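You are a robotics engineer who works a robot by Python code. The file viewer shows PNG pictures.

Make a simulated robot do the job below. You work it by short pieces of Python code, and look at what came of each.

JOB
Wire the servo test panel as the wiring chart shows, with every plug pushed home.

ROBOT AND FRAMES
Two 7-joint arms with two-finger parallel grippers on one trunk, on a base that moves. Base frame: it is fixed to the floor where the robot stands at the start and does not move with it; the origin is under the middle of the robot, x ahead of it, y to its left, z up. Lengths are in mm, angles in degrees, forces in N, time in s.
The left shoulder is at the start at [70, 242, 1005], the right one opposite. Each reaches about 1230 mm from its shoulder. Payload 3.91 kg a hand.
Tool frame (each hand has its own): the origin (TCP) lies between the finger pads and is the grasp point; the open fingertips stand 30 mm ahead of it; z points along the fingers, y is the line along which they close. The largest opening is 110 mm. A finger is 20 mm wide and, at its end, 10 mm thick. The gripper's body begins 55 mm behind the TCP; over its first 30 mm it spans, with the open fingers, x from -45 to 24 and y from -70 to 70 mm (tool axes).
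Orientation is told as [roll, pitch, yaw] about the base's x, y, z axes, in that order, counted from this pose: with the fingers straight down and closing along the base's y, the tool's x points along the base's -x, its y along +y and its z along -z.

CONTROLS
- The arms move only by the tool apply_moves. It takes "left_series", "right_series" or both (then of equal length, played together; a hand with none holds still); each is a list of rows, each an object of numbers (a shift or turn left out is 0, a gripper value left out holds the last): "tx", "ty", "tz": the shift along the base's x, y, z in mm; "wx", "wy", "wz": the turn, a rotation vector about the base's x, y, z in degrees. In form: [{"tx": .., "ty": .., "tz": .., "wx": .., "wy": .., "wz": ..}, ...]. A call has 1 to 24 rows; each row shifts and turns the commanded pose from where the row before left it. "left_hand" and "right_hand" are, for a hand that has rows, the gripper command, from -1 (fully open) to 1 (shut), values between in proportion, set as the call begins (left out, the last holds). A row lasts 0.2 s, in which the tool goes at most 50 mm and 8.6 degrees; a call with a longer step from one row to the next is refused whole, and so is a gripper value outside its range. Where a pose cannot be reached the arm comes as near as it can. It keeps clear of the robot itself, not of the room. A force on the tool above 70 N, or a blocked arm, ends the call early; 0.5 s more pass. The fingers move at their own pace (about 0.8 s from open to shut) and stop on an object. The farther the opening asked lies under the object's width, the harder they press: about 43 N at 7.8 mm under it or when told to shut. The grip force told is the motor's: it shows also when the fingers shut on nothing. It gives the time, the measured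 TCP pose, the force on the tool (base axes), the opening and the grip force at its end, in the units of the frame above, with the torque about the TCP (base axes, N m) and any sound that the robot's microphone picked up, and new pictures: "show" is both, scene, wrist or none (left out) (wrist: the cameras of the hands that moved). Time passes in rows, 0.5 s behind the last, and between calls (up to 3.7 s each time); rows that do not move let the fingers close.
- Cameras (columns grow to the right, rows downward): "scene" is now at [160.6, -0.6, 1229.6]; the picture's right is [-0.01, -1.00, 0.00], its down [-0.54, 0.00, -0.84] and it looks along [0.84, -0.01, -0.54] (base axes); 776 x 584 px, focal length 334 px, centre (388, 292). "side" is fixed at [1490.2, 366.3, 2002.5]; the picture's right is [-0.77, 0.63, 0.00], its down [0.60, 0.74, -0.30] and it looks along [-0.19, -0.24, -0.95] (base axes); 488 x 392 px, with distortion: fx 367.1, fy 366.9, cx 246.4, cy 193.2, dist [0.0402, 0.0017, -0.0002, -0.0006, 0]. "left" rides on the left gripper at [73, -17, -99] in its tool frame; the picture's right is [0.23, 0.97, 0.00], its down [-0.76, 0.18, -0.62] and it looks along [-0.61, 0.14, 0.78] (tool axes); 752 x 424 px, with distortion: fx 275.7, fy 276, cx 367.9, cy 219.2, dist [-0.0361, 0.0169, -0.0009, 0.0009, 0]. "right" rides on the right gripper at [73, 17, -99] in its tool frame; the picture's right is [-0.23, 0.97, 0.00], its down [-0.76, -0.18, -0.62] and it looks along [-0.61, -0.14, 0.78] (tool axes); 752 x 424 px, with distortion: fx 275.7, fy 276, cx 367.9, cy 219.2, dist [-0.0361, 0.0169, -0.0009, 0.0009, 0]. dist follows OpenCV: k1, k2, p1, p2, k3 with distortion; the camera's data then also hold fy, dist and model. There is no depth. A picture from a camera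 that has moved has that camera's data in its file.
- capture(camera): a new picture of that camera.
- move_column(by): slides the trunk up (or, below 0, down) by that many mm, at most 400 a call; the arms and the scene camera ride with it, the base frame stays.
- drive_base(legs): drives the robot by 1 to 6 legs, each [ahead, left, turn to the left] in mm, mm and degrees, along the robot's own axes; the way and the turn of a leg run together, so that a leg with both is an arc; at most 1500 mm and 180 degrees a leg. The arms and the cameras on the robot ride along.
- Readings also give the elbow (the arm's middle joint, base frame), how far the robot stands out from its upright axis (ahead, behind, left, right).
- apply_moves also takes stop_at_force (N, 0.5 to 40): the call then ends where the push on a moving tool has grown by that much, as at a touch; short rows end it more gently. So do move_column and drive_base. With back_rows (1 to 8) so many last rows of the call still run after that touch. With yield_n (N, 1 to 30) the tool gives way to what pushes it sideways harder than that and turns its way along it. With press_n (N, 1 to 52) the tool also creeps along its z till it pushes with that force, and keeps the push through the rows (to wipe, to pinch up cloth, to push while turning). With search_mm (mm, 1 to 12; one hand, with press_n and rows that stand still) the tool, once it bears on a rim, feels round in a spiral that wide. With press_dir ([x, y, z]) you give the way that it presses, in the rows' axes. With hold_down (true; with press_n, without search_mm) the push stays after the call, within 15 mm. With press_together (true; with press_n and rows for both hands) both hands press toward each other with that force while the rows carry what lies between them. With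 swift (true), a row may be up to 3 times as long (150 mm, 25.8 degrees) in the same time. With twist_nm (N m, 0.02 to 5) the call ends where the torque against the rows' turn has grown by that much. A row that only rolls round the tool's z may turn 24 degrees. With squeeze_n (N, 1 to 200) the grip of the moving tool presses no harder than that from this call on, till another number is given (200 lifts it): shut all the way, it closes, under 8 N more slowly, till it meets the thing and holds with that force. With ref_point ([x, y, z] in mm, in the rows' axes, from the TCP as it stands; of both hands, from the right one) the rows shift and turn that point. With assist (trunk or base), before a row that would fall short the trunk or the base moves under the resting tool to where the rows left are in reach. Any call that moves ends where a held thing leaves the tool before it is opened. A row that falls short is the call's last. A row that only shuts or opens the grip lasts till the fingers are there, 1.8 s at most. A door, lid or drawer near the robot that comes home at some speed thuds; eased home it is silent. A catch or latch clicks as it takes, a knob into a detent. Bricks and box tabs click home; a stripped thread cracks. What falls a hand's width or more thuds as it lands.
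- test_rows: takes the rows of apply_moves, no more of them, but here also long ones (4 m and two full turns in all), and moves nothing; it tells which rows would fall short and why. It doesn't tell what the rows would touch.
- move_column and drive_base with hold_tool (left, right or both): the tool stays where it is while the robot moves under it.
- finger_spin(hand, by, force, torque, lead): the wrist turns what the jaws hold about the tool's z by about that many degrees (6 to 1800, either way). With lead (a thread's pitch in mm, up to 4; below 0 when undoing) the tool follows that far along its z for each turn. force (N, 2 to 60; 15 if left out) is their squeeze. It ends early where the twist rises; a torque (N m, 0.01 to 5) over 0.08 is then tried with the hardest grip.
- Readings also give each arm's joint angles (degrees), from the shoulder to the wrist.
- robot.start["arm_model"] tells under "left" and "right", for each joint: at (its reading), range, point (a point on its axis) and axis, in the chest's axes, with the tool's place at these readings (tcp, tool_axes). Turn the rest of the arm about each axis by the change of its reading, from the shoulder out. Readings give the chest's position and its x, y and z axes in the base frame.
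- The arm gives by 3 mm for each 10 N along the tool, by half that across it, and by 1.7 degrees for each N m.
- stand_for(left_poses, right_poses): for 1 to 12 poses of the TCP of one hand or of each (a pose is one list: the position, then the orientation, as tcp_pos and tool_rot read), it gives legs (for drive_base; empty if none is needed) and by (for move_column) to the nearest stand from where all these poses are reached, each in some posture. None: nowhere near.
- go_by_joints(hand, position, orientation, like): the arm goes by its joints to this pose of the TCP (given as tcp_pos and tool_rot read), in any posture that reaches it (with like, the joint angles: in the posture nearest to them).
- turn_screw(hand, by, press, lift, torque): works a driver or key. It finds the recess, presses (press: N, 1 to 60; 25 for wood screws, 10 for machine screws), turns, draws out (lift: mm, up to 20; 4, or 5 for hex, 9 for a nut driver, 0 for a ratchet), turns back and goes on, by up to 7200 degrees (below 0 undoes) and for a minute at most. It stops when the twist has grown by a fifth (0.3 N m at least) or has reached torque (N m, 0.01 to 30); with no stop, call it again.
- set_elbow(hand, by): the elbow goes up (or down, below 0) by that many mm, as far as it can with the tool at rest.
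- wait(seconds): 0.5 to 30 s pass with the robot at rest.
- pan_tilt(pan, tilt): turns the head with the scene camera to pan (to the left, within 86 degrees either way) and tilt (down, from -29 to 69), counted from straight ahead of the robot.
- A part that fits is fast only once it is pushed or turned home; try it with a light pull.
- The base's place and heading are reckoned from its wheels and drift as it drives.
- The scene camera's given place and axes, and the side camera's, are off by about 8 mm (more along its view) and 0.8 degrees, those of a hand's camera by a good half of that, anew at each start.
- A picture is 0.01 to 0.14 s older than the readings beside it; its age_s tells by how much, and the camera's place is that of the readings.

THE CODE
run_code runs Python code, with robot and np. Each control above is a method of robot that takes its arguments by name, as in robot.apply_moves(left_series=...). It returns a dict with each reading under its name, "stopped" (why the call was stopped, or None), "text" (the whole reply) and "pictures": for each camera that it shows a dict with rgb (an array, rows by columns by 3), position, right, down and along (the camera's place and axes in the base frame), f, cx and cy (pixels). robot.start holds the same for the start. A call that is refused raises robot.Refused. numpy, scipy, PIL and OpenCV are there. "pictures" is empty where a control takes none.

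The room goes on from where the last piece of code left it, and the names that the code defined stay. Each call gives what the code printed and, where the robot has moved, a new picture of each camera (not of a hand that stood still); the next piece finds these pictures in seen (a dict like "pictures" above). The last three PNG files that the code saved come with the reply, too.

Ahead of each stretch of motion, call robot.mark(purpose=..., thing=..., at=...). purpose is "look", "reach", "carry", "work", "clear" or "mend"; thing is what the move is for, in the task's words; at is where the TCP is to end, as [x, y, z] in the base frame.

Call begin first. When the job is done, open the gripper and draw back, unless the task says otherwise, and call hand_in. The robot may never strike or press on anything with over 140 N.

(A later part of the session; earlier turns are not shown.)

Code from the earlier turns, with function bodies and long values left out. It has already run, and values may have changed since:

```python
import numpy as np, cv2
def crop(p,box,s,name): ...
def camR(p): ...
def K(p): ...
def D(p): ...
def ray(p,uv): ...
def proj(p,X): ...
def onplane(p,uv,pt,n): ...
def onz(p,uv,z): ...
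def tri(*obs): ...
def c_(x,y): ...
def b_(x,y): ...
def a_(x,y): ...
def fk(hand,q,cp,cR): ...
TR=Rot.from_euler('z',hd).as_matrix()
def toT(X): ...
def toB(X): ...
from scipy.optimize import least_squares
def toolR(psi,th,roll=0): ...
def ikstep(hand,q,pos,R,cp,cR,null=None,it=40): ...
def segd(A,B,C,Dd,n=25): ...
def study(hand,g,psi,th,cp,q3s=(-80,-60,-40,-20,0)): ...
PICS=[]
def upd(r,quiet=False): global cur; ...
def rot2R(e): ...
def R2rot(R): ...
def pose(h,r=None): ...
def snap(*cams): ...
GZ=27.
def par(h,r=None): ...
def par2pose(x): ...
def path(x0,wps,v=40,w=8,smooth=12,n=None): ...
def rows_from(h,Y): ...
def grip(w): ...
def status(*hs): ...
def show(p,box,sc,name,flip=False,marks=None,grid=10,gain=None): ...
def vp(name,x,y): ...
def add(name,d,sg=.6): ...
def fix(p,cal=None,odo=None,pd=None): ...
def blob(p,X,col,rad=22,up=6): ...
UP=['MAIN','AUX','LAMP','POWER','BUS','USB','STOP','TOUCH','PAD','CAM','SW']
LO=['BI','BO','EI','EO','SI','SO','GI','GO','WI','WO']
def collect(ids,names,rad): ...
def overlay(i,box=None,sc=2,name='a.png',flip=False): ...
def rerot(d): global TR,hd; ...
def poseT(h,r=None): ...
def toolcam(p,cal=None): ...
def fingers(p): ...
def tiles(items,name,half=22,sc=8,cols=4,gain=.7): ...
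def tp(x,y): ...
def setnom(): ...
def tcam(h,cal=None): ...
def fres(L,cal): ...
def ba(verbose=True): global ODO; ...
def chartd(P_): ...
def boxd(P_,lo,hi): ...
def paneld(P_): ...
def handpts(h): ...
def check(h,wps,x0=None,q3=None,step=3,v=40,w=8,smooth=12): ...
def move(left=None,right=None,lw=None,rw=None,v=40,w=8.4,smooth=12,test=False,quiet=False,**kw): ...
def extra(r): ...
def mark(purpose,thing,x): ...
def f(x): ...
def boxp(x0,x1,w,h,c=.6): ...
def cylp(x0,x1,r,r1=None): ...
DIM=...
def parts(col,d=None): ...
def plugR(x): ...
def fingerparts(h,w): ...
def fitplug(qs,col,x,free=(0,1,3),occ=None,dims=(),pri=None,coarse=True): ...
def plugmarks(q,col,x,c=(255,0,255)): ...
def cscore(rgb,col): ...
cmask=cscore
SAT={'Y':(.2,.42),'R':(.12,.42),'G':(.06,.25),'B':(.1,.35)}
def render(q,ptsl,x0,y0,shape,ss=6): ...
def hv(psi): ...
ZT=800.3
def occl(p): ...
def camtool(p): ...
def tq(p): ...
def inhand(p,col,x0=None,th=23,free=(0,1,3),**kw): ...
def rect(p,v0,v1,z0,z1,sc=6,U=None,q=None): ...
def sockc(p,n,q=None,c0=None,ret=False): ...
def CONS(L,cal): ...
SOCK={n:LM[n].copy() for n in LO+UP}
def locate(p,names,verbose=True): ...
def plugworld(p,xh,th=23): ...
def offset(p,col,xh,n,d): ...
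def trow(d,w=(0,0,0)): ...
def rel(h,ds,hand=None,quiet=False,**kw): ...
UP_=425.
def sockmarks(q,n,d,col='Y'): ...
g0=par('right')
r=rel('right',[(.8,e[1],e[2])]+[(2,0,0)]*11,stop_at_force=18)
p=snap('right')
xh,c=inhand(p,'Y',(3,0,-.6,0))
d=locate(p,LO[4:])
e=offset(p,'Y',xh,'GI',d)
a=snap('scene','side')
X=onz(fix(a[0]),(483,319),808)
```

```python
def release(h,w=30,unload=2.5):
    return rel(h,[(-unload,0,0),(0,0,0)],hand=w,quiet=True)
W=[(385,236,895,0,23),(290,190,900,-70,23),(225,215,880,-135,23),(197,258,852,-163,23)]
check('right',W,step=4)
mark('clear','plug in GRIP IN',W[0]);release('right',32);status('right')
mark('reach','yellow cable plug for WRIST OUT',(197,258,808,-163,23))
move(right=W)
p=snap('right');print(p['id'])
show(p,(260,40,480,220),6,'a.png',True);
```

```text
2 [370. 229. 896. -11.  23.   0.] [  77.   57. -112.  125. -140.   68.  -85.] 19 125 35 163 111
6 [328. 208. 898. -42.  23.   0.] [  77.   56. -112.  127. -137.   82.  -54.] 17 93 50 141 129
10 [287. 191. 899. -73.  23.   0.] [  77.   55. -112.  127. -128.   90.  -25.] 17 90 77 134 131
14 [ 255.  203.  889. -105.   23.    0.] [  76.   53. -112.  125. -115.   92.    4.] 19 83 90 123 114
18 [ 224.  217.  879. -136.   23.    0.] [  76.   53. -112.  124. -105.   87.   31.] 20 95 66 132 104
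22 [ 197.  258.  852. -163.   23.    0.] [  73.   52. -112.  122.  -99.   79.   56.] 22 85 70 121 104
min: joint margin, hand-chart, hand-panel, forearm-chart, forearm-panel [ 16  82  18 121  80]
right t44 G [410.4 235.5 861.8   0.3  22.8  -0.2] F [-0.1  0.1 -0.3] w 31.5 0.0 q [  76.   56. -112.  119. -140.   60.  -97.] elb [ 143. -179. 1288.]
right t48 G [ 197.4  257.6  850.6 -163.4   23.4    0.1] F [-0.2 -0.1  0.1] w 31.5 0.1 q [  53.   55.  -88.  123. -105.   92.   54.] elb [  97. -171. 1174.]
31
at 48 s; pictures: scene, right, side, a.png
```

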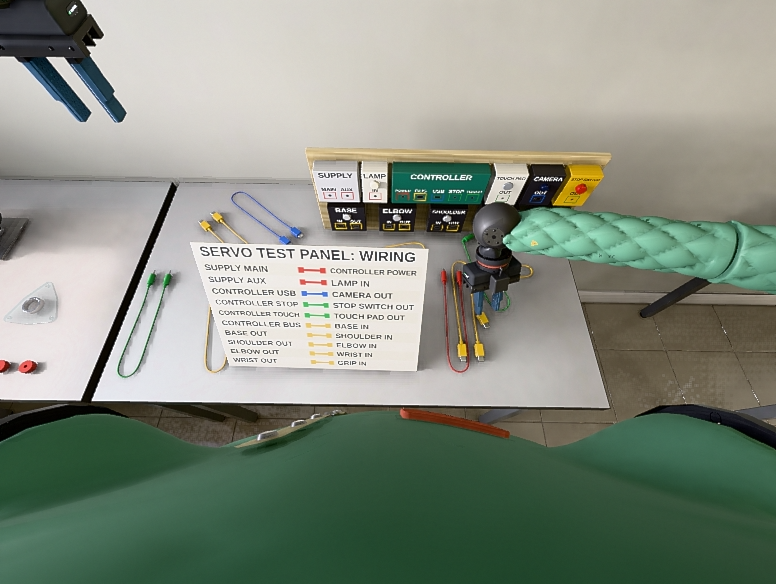

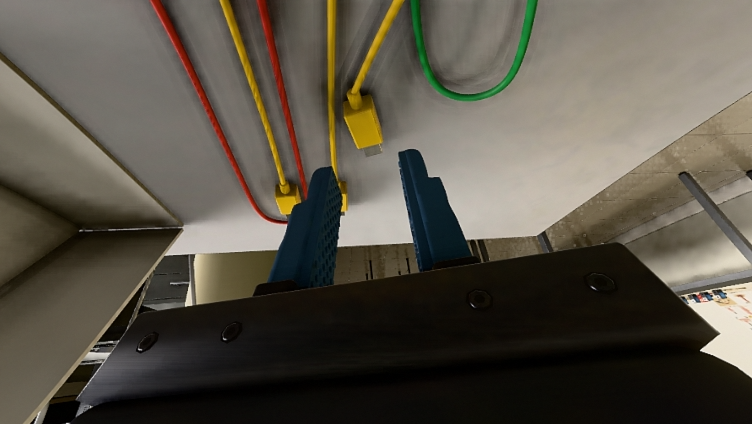

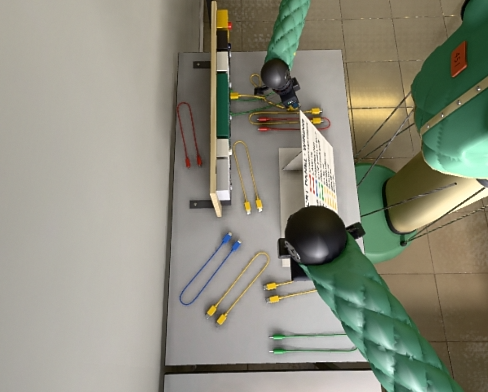

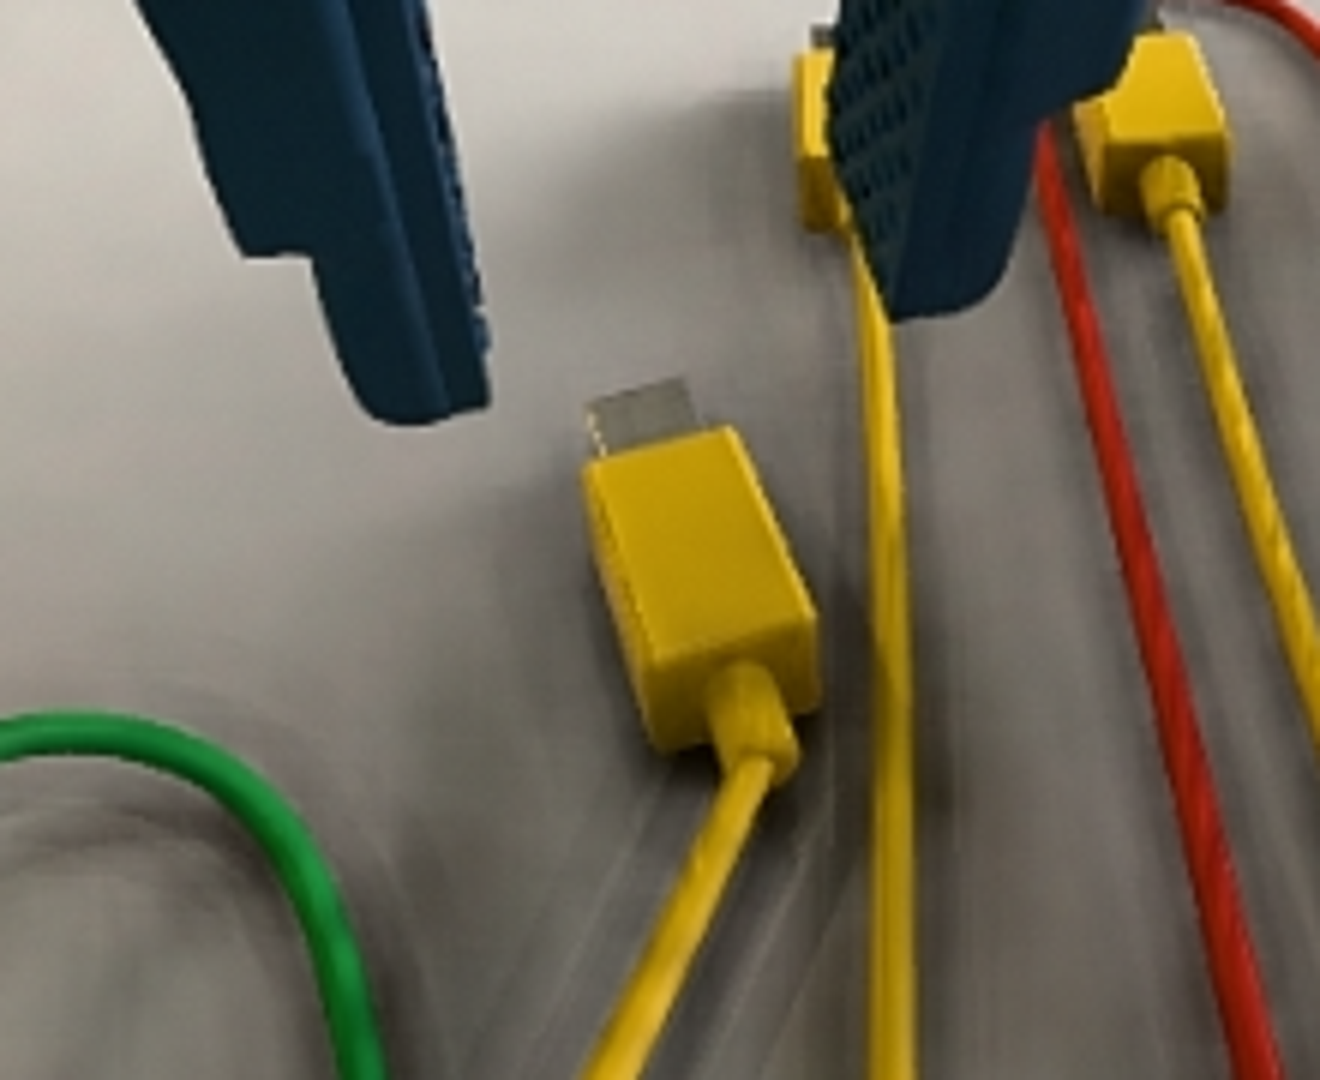

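```python
q=fix(p);x=fitplug([q],'Y',(194,257,ZT+6.1,-163),occ=[occl(p)]);print(x)
print(fitplug([q],'Y',x,free=(0,1,3,4,5),occ=[occl(p)]))
Rp=plugR(x)
for xy in[(880,420),(888,560),(892,700),(892,850)]: print((onz(q,vp('a.png',*xy),ZT+1.8)-x[:3])@Rp)
show(p,(260,40,480,220),6,'a.png',True,marks=plugmarks(q,'Y',x));
```

```text
[ 191.5  257.6  806.4 -160.6    0.     0. ]
[ 192.2  258.2  806.4 -161.5   35.8   48.4]
[ 19.  -26.5  -4.3]
[ -0.6 -20.   -4.3]
[-16.7 -14.2  -4.3]
[-31.1  -8.8  -4.3]
at 48 s; pictures: a.png
```

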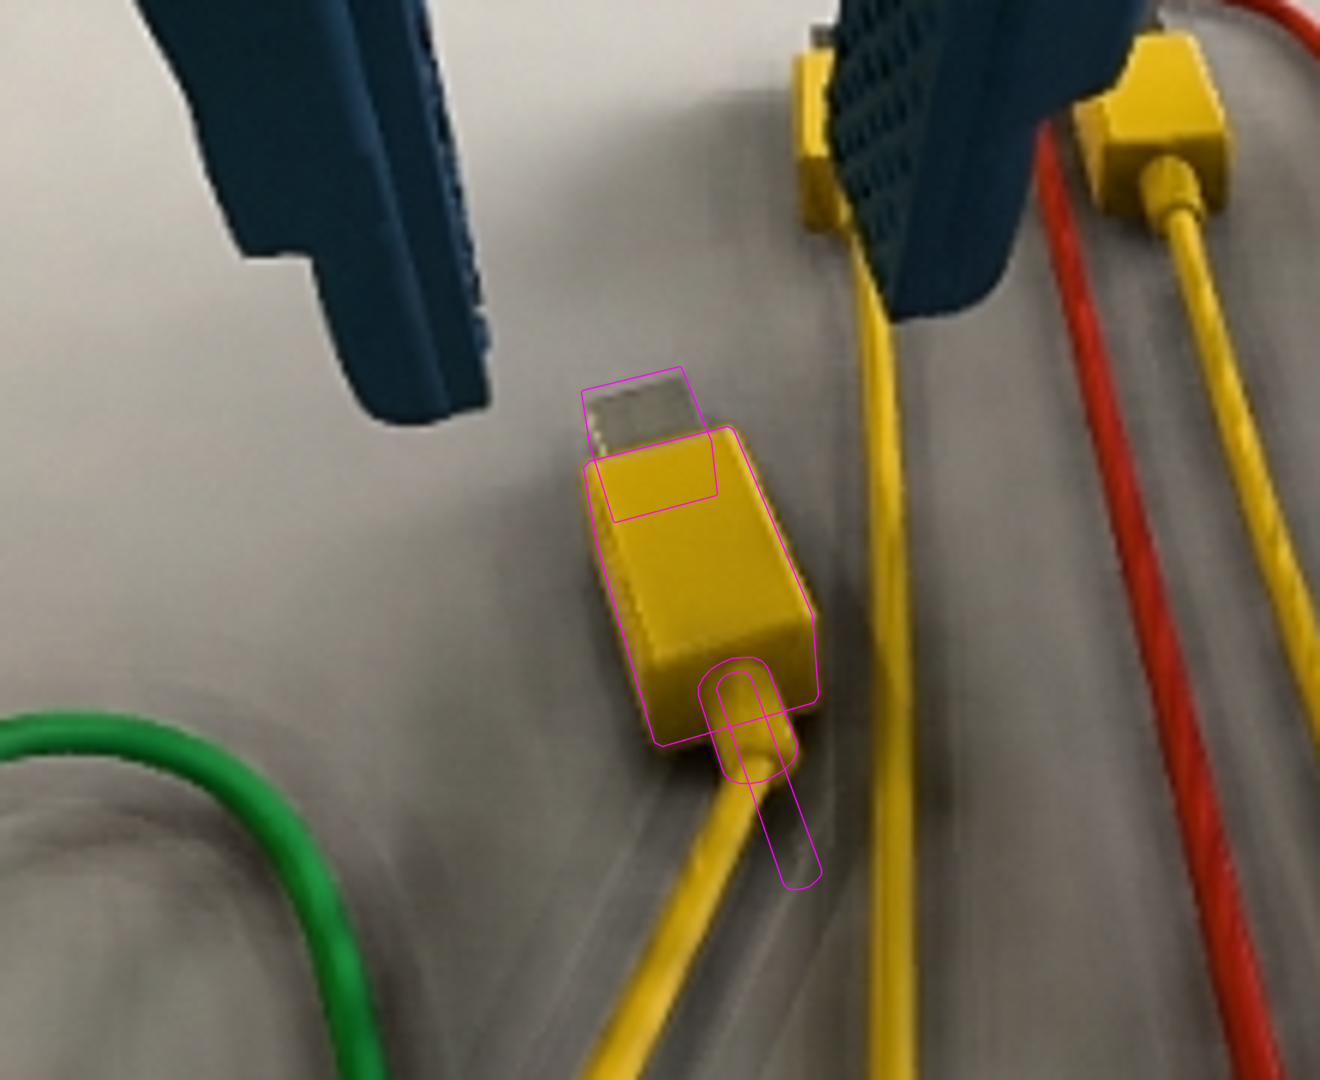

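```python
def lv(psi): return hv(psi+90)
def gz(p):
    t,R=camtool(p);return .5*((t+GZ*R[:,2])[2]+par(p['cam'],p['st'])[2])
def closeon(h,col,back=4,th=23):
    r=rel(h,[(0,0,0)],hand=0);p=snap(h);z=ZT+DIM[col]['H']/2-gz(p)
    xh,c=inhand(p,col,(back,0,z,0),th);print('pic',p['id'],'in hand',xh)
    show(p,(290,120,450,240),6,'h.png',True,gain=.7,marks=plugmarks(c,col,xh));return xh
g=x[:3]-4*hv(x[3]);l=lv(x[3]);ps=x[3]
Y=np.vstack([path(par('right'),[(*(g+2*l)[:2],812,ps,23)],v=14),[(*(g+6*l)[:2],811.5,ps,23,0),(*(g+8.5*l)[:2],809.5,ps,23,0),(*(g+8.5*l)[:2],807.3,ps,23,0)]])
r=upd(robot.apply_moves(right_series=rows_from('right',Y),right_hand=grip(24)),True);extra(r);status('right')
p=snap('right');show(p,(290,110,450,240),6,'a.png',True,gain=.7);
```

```text
right t50 G [ 198.6  251.   810.  -160.5   22.7   -0.1] F [ 0.3 -0.   2.8] w 23.9 0.3 q [  51.   54.  -90.  120. -109.   90.   50.] elb [  94. -167. 1159.]
at 51 s; pictures: scene, right, side, a.png
```

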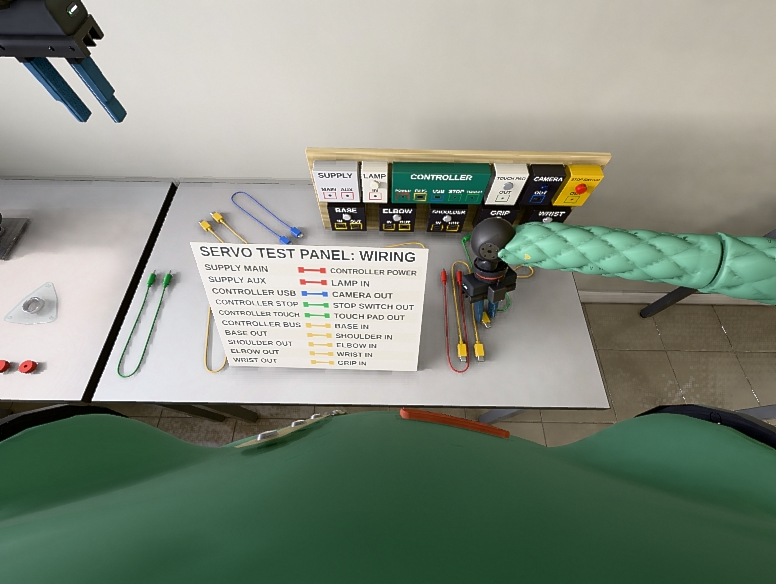

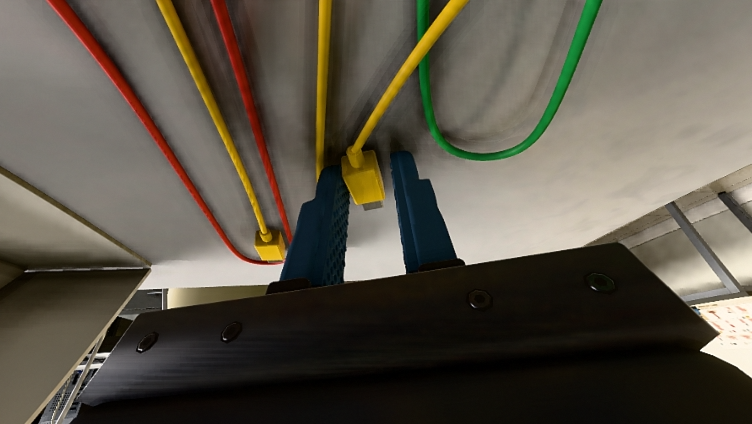

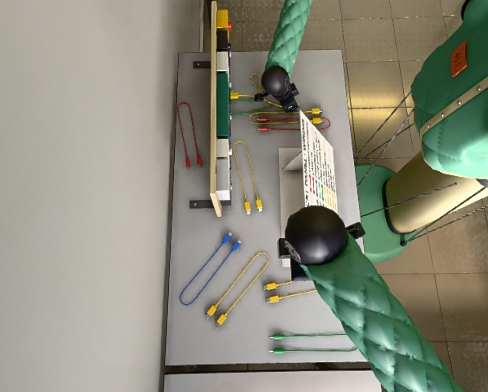

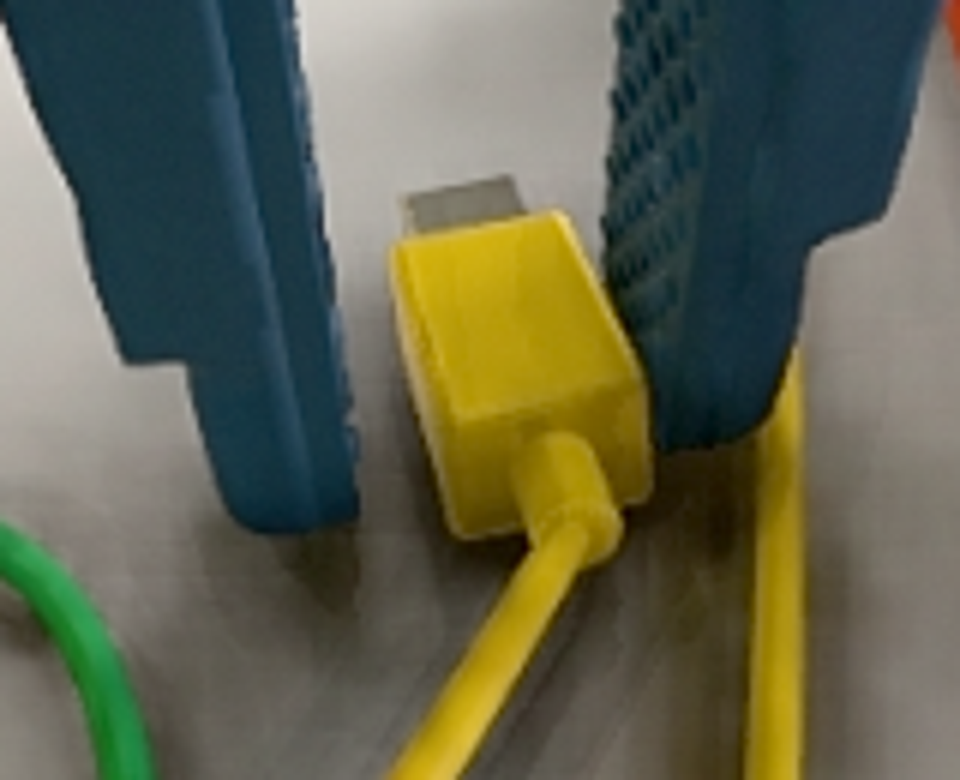

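```python
rel('right',[3.5*l]);xh=closeon('right','Y')
```

```text
right t51 G [ 198.   248.1  807.3 -160.5   22.7   -0.1] F [-0.3  0.4  0.2] w 23.9 0.1 q [  51.   54.  -90.  120. -109.   89.   50.] elb [  94. -168. 1159.]
right t52 G [ 197.9  248.   806.8 -160.5   22.8   -0.1] F [0.2 0.9 0.6] w 15.4 42.9 q [  51.   54.  -90.  120. -109.   89.   50.] elb [  92. -168. 1158.]
pic 33 in hand [  3.5  -2.7  -0.5 -10.2   0.    0. ]
at 52 s; pictures: scene, right, side, h.png
```

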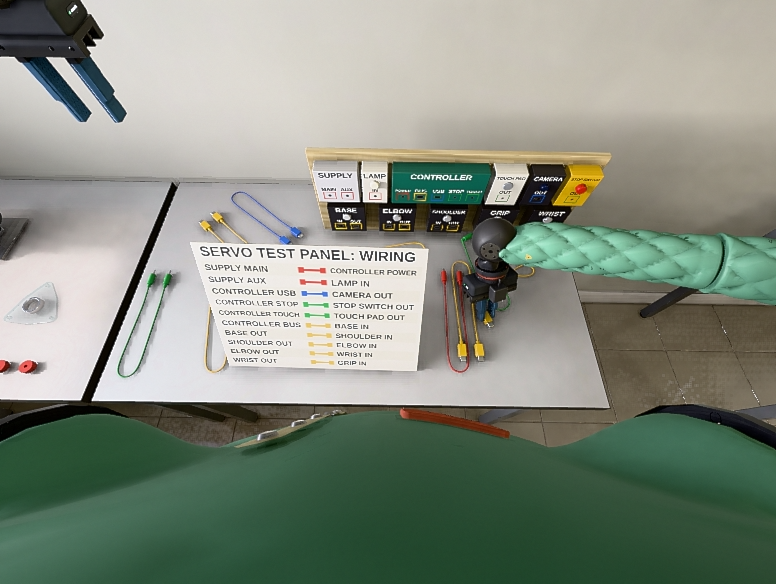

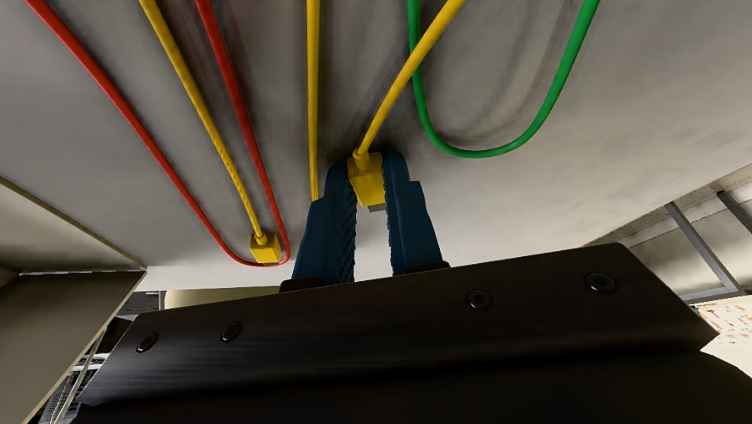

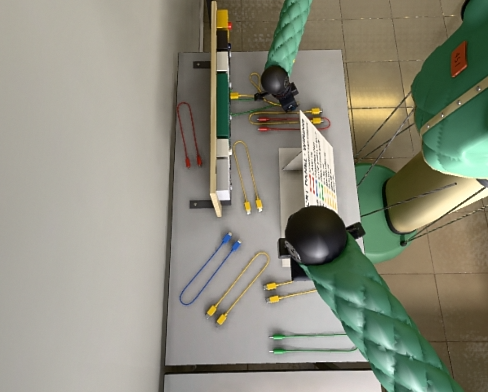

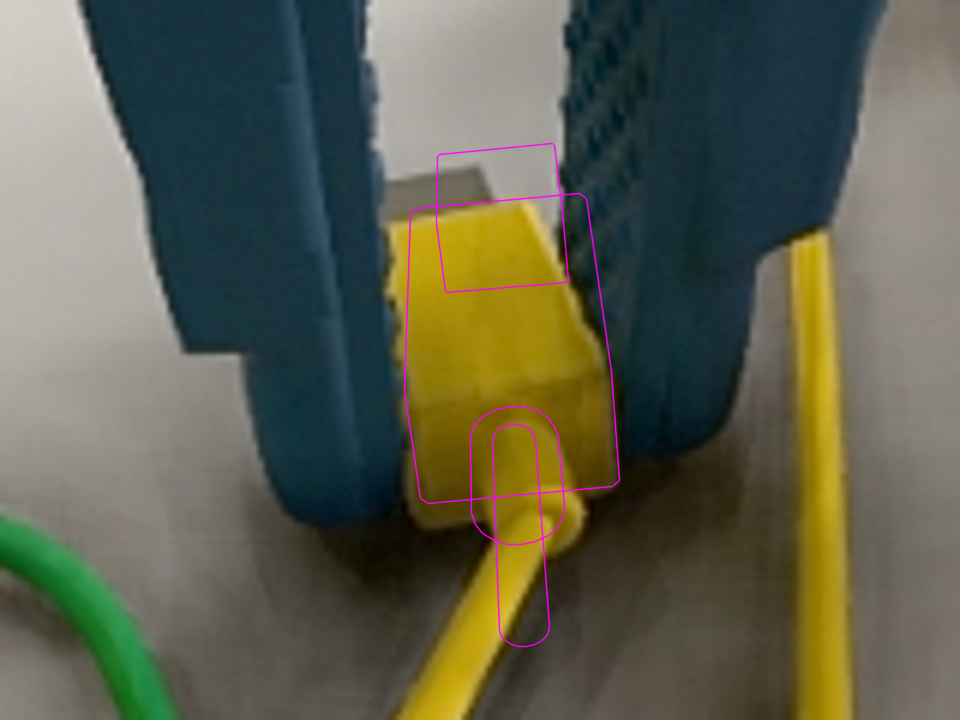

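```python
def fitplug(qs,col,x,free=(0,1,3),occ=None,dims=(),pri=None,coarse=True):
    x=np.array(list(x)+[0]*(6-len(x)),float);d=dict(DIM[col]);free=list(free);xi=x.copy()
    def pl(x,d): R=plugR(x);return [a@R.T+x[:3] for a in parts(col,d)[:2]]
    for bl in((3.,1.,0,0) if coarse else (1.,0)):
        win=[]
        for j,q in enumerate(qs):
            sc=q['f']/((x[:3]-q['position'])@q['along']);uv=proj(q,np.vstack(pl(x,d)));mg=int((2+2*bl)*sc)+2;H,W=q['rgb'].shape[:2]
            x0,y0=np.maximum(0,uv.min(0).astype(int)-mg);x1,y1=np.minimum([W,H],uv.max(0).astype(int)+mg+1)
            m=np.clip((cmask(q['rgb'][y0:y1,x0:x1],col)-SAT[col][0])/(SAT[col][1]-SAT[col][0]),0,1).astype(np.float32)
            sil=render(q,pl(x,d),x0,y0,m.shape)
            wt=cv2.dilate((sil>.1).astype(np.uint8),cv2.getStructuringElement(cv2.MORPH_ELLIPSE,(2*mg-1,)*2)).astype(np.float32)
            e_=-d['L']/2-d['rl'];cone=cylp(e_+1,e_-12,3,14)@plugR(x).T+x[:3]
            wt*=1-(render(q,[cone],x0,y0,m.shape)>.3)*(sil<.5)*(m>.3)
            if occ is not None and occ[j] is not None: wt*=cv2.dilate(render(q,occ[j],x0,y0,m.shape),np.ones((3,3)))<.05
            sg=max(bl*sc,.01);win.append((q,x0,y0,m,wt.astype(np.float32),sg))
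        dn=list(dims) if bl==0 else []
        def res(z):
            xx=x.copy();xx[free]=z[:len(free)];dd=dict(d);dd.update(zip(dn,z[len(free):]));o=[]
            for q,x0,y0,m,wt,sg in win:
                e=(cv2.GaussianBlur(render(q,pl(xx,dd),x0,y0,m.shape),(0,0),.6)-m)*wt;o.append(cv2.GaussianBlur(e,(0,0),max(sg,.5)).ravel())
            if pri is not None:o.append((xx-xi)/np.array(pri))
            return np.concatenate(o)
        z=np.r_[x[free],[d[k] for k in dn]];h=np.array([.25 if i<3 else 1. for i in free]+[.3]*len(dn))
        for it in range(8):
            r0=res(z);J=np.array([(res(z+h[i]*np.eye(len(z))[i])-res(z-h[i]*np.eye(len(z))[i]))/2 for i in range(len(z))]).T
            A=J.T@J;s_=-np.linalg.solve(A+1e-3*np.trace(A)/len(z)*np.eye(len(z)),J.T@r0);s_*=min(1,12/max(1e-9,abs(s_).max()));z=z+s_*h
            if abs(s_).max()<.1:break
        x[free]=z[:len(free)];d.update(zip(dn,z[len(free):]))
    return (x,{k:round(float(d[k]),2) for k in dims}) if dims else x
def plugmarks(q,col,x,c=(255,0,255)):
    R=plugR(x);o=[];pp=parts(col)
    for a in(pp[0],pp[1],pp[3]):
        uv=proj(q,a@R.T+x[:3]).astype(np.float32);h=cv2.convexHull(uv)[:,0];o.append((np.vstack([h,h[:1]]),c,1))
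    return o
xh,c=inhand(PICS[33],'Y',(2,0,-.5,0),coarse=False);print(xh)
W=[(197,246,835,-158,23),(190,170,868,-100,23),(270,85,872,-30,23),(345,71,863,0,23),(386,71.5,860,0,23)]
mark('carry','yellow cable plug to WRIST OUT',W[-1])
if move(right=W,test=True): move(right=W)
def aim(h,col,n,xh,names,th=23,free=(0,1,3)):
    p=snap(h);xh,c=inhand(p,col,xh,th,free=free,coarse=False);print('pic',p['id'],'in hand',xh);d=locate(p,names);e=offset(p,col,xh,n,d)
    show(p,(300,130,450,250),7,'a.png',True,gain=.6,marks=plugmarks(c,col,xh)+sockmarks(fix(p),n,d,col));return xh,e
xh,e=aim('right','Y','WO',xh,['WI','GO','SO','SI'])
```

```text
[ 3.4 -0.  -0.5  0.2  0.   0. ]
22 every row is in reach
right t58 G [387.4  73.8 860.   -0.   22.8   0.1] F [-0.  -0.3 -0.8] w 15.8 43.2 q [  75.   72. -111.  118. -138.   50. -112.] elb [  15. -256. 1316.]
pic 34 in hand [ 2.7  0.  -0.5 -0.   0.   0. ]
panel shift [0.04, -0.25, -0.25] ['GO'] rms px 0.00
tip [415.8  73.1 860. ] socket-tip [9.18, -1.86, -1.1] plug ypr [-0.   0.3  0.1]
at 58 s; pictures: scene, right, side, a.png
```

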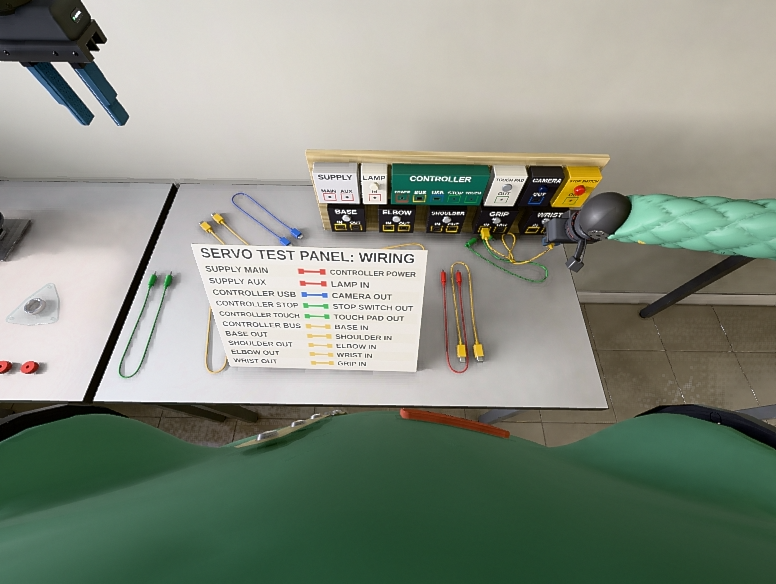

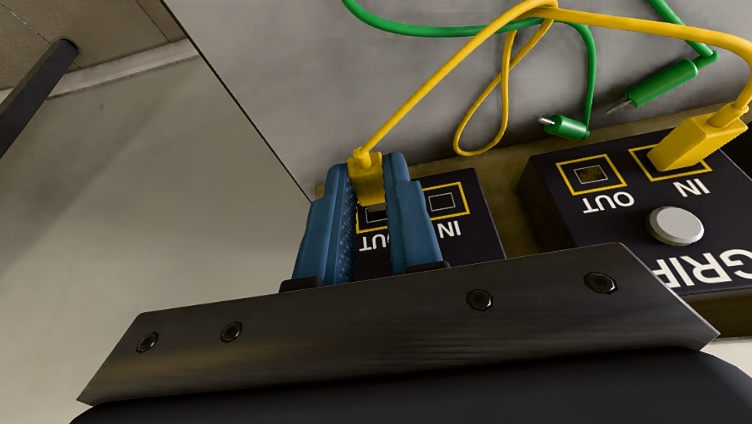

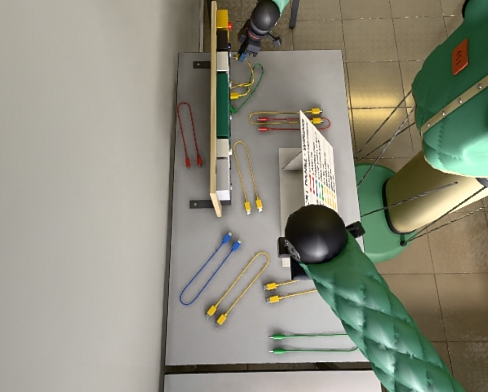

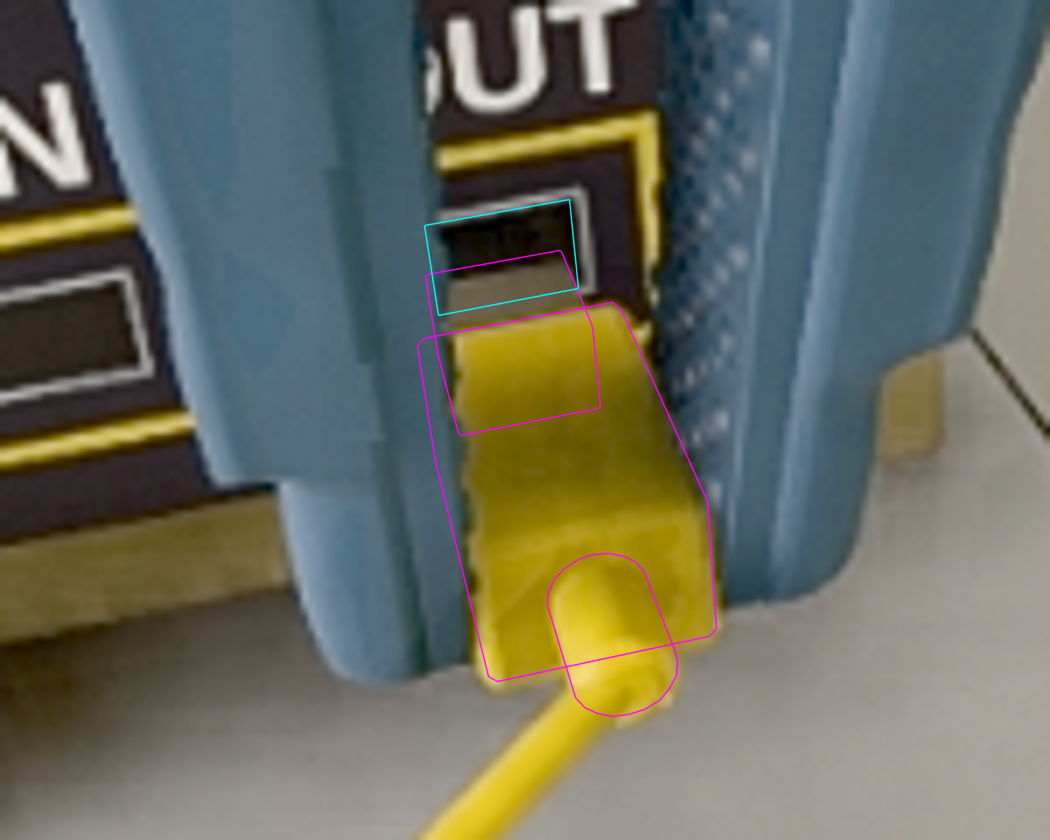

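```python
SCOL=dict(MAIN='R',AUX='R',LAMP='R',POWER='R',BUS='Y',USB='B',STOP='G',TOUCH='G',PAD='G',CAM='B',SW='G',**{n:'Y' for n in LO})
FR={'Y':(13.3,10.85,.9)}
def occmask(p,col=None,xh=None,th=23):
    h=p['cam'];c=tcam(h);pp=fingerparts(h,p['st'][h+'_width']-1.5)
    pp+=[np.array([(x,s_*(p['st'][h+'_width']/2+y),z) for x in(-14,14) for y in(-1,19) for z in(-58,-44)]) for s_ in(1,-1)]
    if col:
        R=toolR(0,th);pp+=[(a@plugR(xh).T+xh[:3]+GZ*R[:,2])@R for a in parts(col)]
    m=render(c,pp,0,0,(424,752),2)>.05;m=m.astype(np.uint8)
    poly={'right':[(135,310),(625,238),(725,335),(752,424),(60,424),(72,398)],'left':[(142,251),(600,316),(670,405),(670,424),(0,424),(60,340)]}[h]
    cv2.fillConvexPoly(m,np.array(poly),1);return cv2.dilate(m,np.ones((3,3)))
def sockm(p,n,om,c0=None,fr=None,rng=3.5):
    col=SCOL[n];w,h,lw=fr or FR[col];v,z=SOCK[n][1:] if c0 is None else c0;sc=8;q=fix(p);a_,b_=int(w+4),int(h+4)
    a=rect(p,v-a_,v+a_,z-b_,z+b_,sc,q=q);ok=rect({'rgb':(1-om).astype(np.float32)},v-a_,v+a_,z-b_,z+b_,sc,q=q)>.9
    m=cscore(a,col).astype(np.float32);k=int(rng*sc)
    yy,xx=np.mgrid[:m.shape[0]+2*k,:m.shape[1]+2*k];cy,cx=(np.array(xx.shape)-1)/2
    dx,dy=abs(xx-cx)-w*sc,abs(yy-cy)-h*sc;T=np.exp(-(np.maximum(dx,dy)/(lw*sc))**2).astype(np.float32)
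    vx=((T>.5)&(dx>dy))[k:-k,k:-k][ok].sum()/sc**2/(1.66*lw);vy=((T>.5)&(dx<=dy))[k:-k,k:-k][ok].sum()/sc**2/(1.66*lw)
    if vx<4 or vy<4:return None
    R=np.nan_to_num(cv2.matchTemplate(T,m,cv2.TM_CCOEFF_NORMED,mask=ok.astype(np.float32)),nan=0,posinf=0,neginf=0);iy,ix=np.unravel_index(R.argmax(),R.shape)
    return np.array([v+(ix-k)/sc,z+(iy-k)/sc]),float(R.max()),vx,vy
def locate(p,names,om=None,target=None,verbose=True):
    q=fix(p);ob=[];om=occmask(p) if om is None else om
    for n in names:
        if (SOCK[n]-q['position'])@q['along']<20 or abs(SOCK[n][1]-q['position'][1])>260:continue
        r=sockm(p,n,om)
        if r is None:continue
        if verbose:print('   ',n,np.round(r[0]-SOCK[n][1:],2).tolist(),'score %.2f vis %.0f %.0f'%r[1:])
        if r[1]>.6:ob.append((n,proj(q,[UP_,*r[0]])[0],.3 if n==target else .5))
    if not ob:print('no socket found');return np.zeros(3)
    f=lambda d:np.r_[np.concatenate([(proj(q,SOCK[n]+d)[0]-uv)/s_ for n,uv,s_ in ob]),d/1.2]
    r=least_squares(f,np.zeros(3))
    if verbose:print('panel shift',np.round(r.x,2).tolist())
    return r.x
USED={'GI'}
def aim(h,col,n,xh,th=23,free=(0,1,3),p=None,names=None):
    p=p or snap(h);xh,c=inhand(p,col,xh,th,free=free,coarse=False);print('pic',p['id'],'in hand',xh)
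    d=locate(p,names or [k for k in(LO if n in LO else UP) if k not in USED and SCOL[k] in FR],occmask(p,col,xh,th),n);e=offset(p,col,xh,n,d)
    show(p,(300,130,450,250),7,'a.png',True,gain=.6,marks=plugmarks(c,col,xh)+sockmarks(fix(p),n,d,col));return xh,e
xh,e=aim('right','Y','WO',xh,p=PICS[34])
```

```text
pic 34 in hand [ 2.5  0.1 -0.5  0.1  0.   0. ]
    GO [-0.25, -0.25] score 0.92 vis 43 53
    WI [-0.75, -0.25] score 0.96 vis 22 43
panel shift [-0.52, -0.72, 0.08]
tip [415.6  73.2 860. ] socket-tip [8.79, -2.43, -0.77] plug ypr [0.1 0.3 0.1]
at 58 s; pictures: a.png
```

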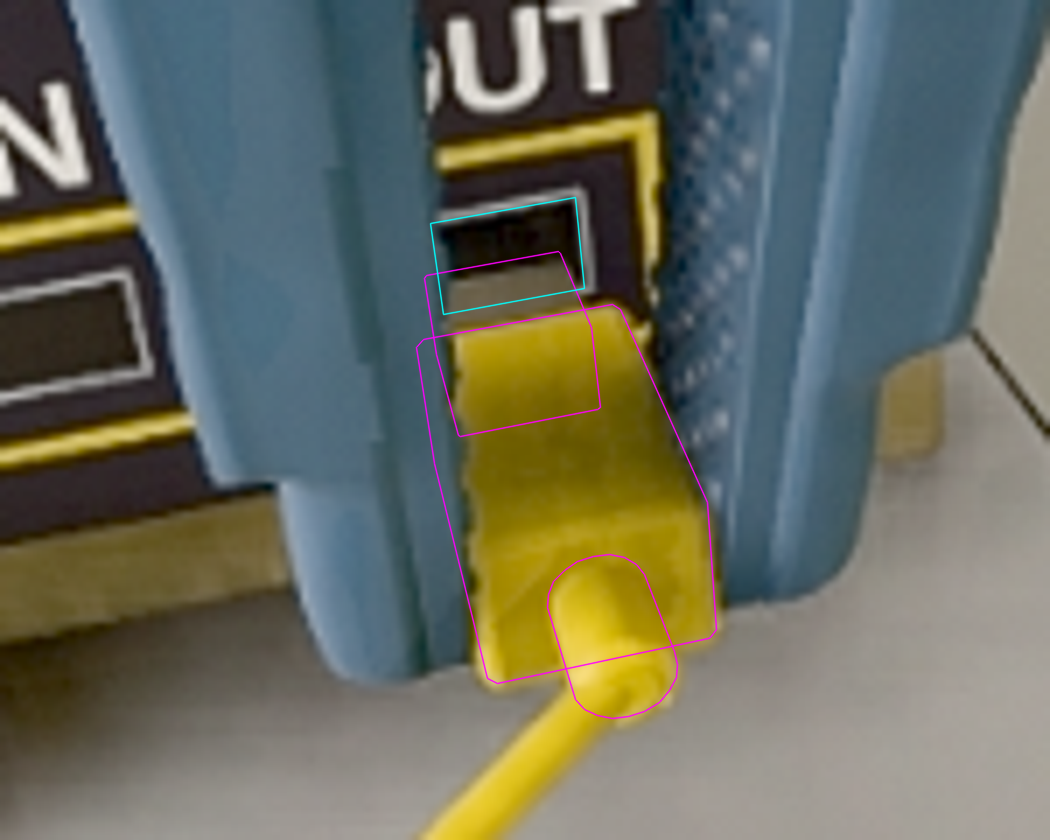

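```python
def insert(h,col,n,xh,e,F=18,extra_mm=4.5,th=23,zb=.3):
    g0=par(h);mark('work','%s plug into %s'%({'Y':'yellow','R':'red','G':'green','B':'blue'}[col],FULL[n]),np.r_[g0[:3]+e+[DIM[col]['nl'],0,0],g0[3:]])
    a=max(.5,e[0]-3);T=e[0]-a+DIM[col]['nl']+extra_mm;k=int(np.ceil(T/2.5))
    r=rel(h,[(a*.45,e[1]*.7,(e[2]+zb)*.7),(a*.55,e[1]*.3,(e[2]+zb)*.3)]+[(T/k,0,0)]*k,stop_at_force=F)
    print('moved',par(h)-g0,'expected',e[0]+DIM[col]['nl']);return aim(h,col,n,xh,th)
FULL=dict(MAIN='SUPPLY MAIN',AUX='SUPPLY AUX',LAMP='LAMP IN',POWER='CONTROLLER POWER',BUS='CONTROLLER BUS',USB='CONTROLLER USB',STOP='CONTROLLER STOP',TOUCH='CONTROLLER TOUCH',PAD='TOUCH PAD OUT',CAM='CAMERA OUT',SW='STOP SWITCH OUT',BI='BASE IN',BO='BASE OUT',EI='ELBOW IN',EO='ELBOW OUT',SI='SHOULDER IN',SO='SHOULDER OUT',GI='GRIP IN',GO='GRIP OUT',WI='WRIST IN',WO='WRIST OUT')
xh,e=insert('right','Y','WO',xh,e)
a=snap('scene','side');print([k['id'] for k in a])
show(a[0],(430,200,600,380),6,'b.png');show(PICS[-3],(330,0,752,260),3.4,'c.png',True,gain=.7);
```

```text
>> heard: snap
right t60 G [406.8  70.9 861.    0.   21.8   0.3] F [-14.1   1.9  -0.2] w 15.8 42.9 q [  75.   70. -111.  115. -134.   50. -115.] elb [  28. -251. 1318.]
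moved [19.4 -2.9  1.   0.1 -1.   0.2] expected 21.793013844639916
pic 35 in hand [ 2.4  0.1 -0.5 -0.   0.   0. ]
    GO [0.75, -1.88] score 0.93 vis 43 53
    WI [-0.5, -1.88] score 0.96 vis 34 53
panel shift [-1.54, -0.71, -0.75]
tip [435.3  70.6 858.9] socket-tip [-11.85, 0.24, -0.49] plug ypr [0.1 1.2 0.3]
[36, 37]
at 60 s; pictures: scene, right, side, a.png, b.png, c.png
```

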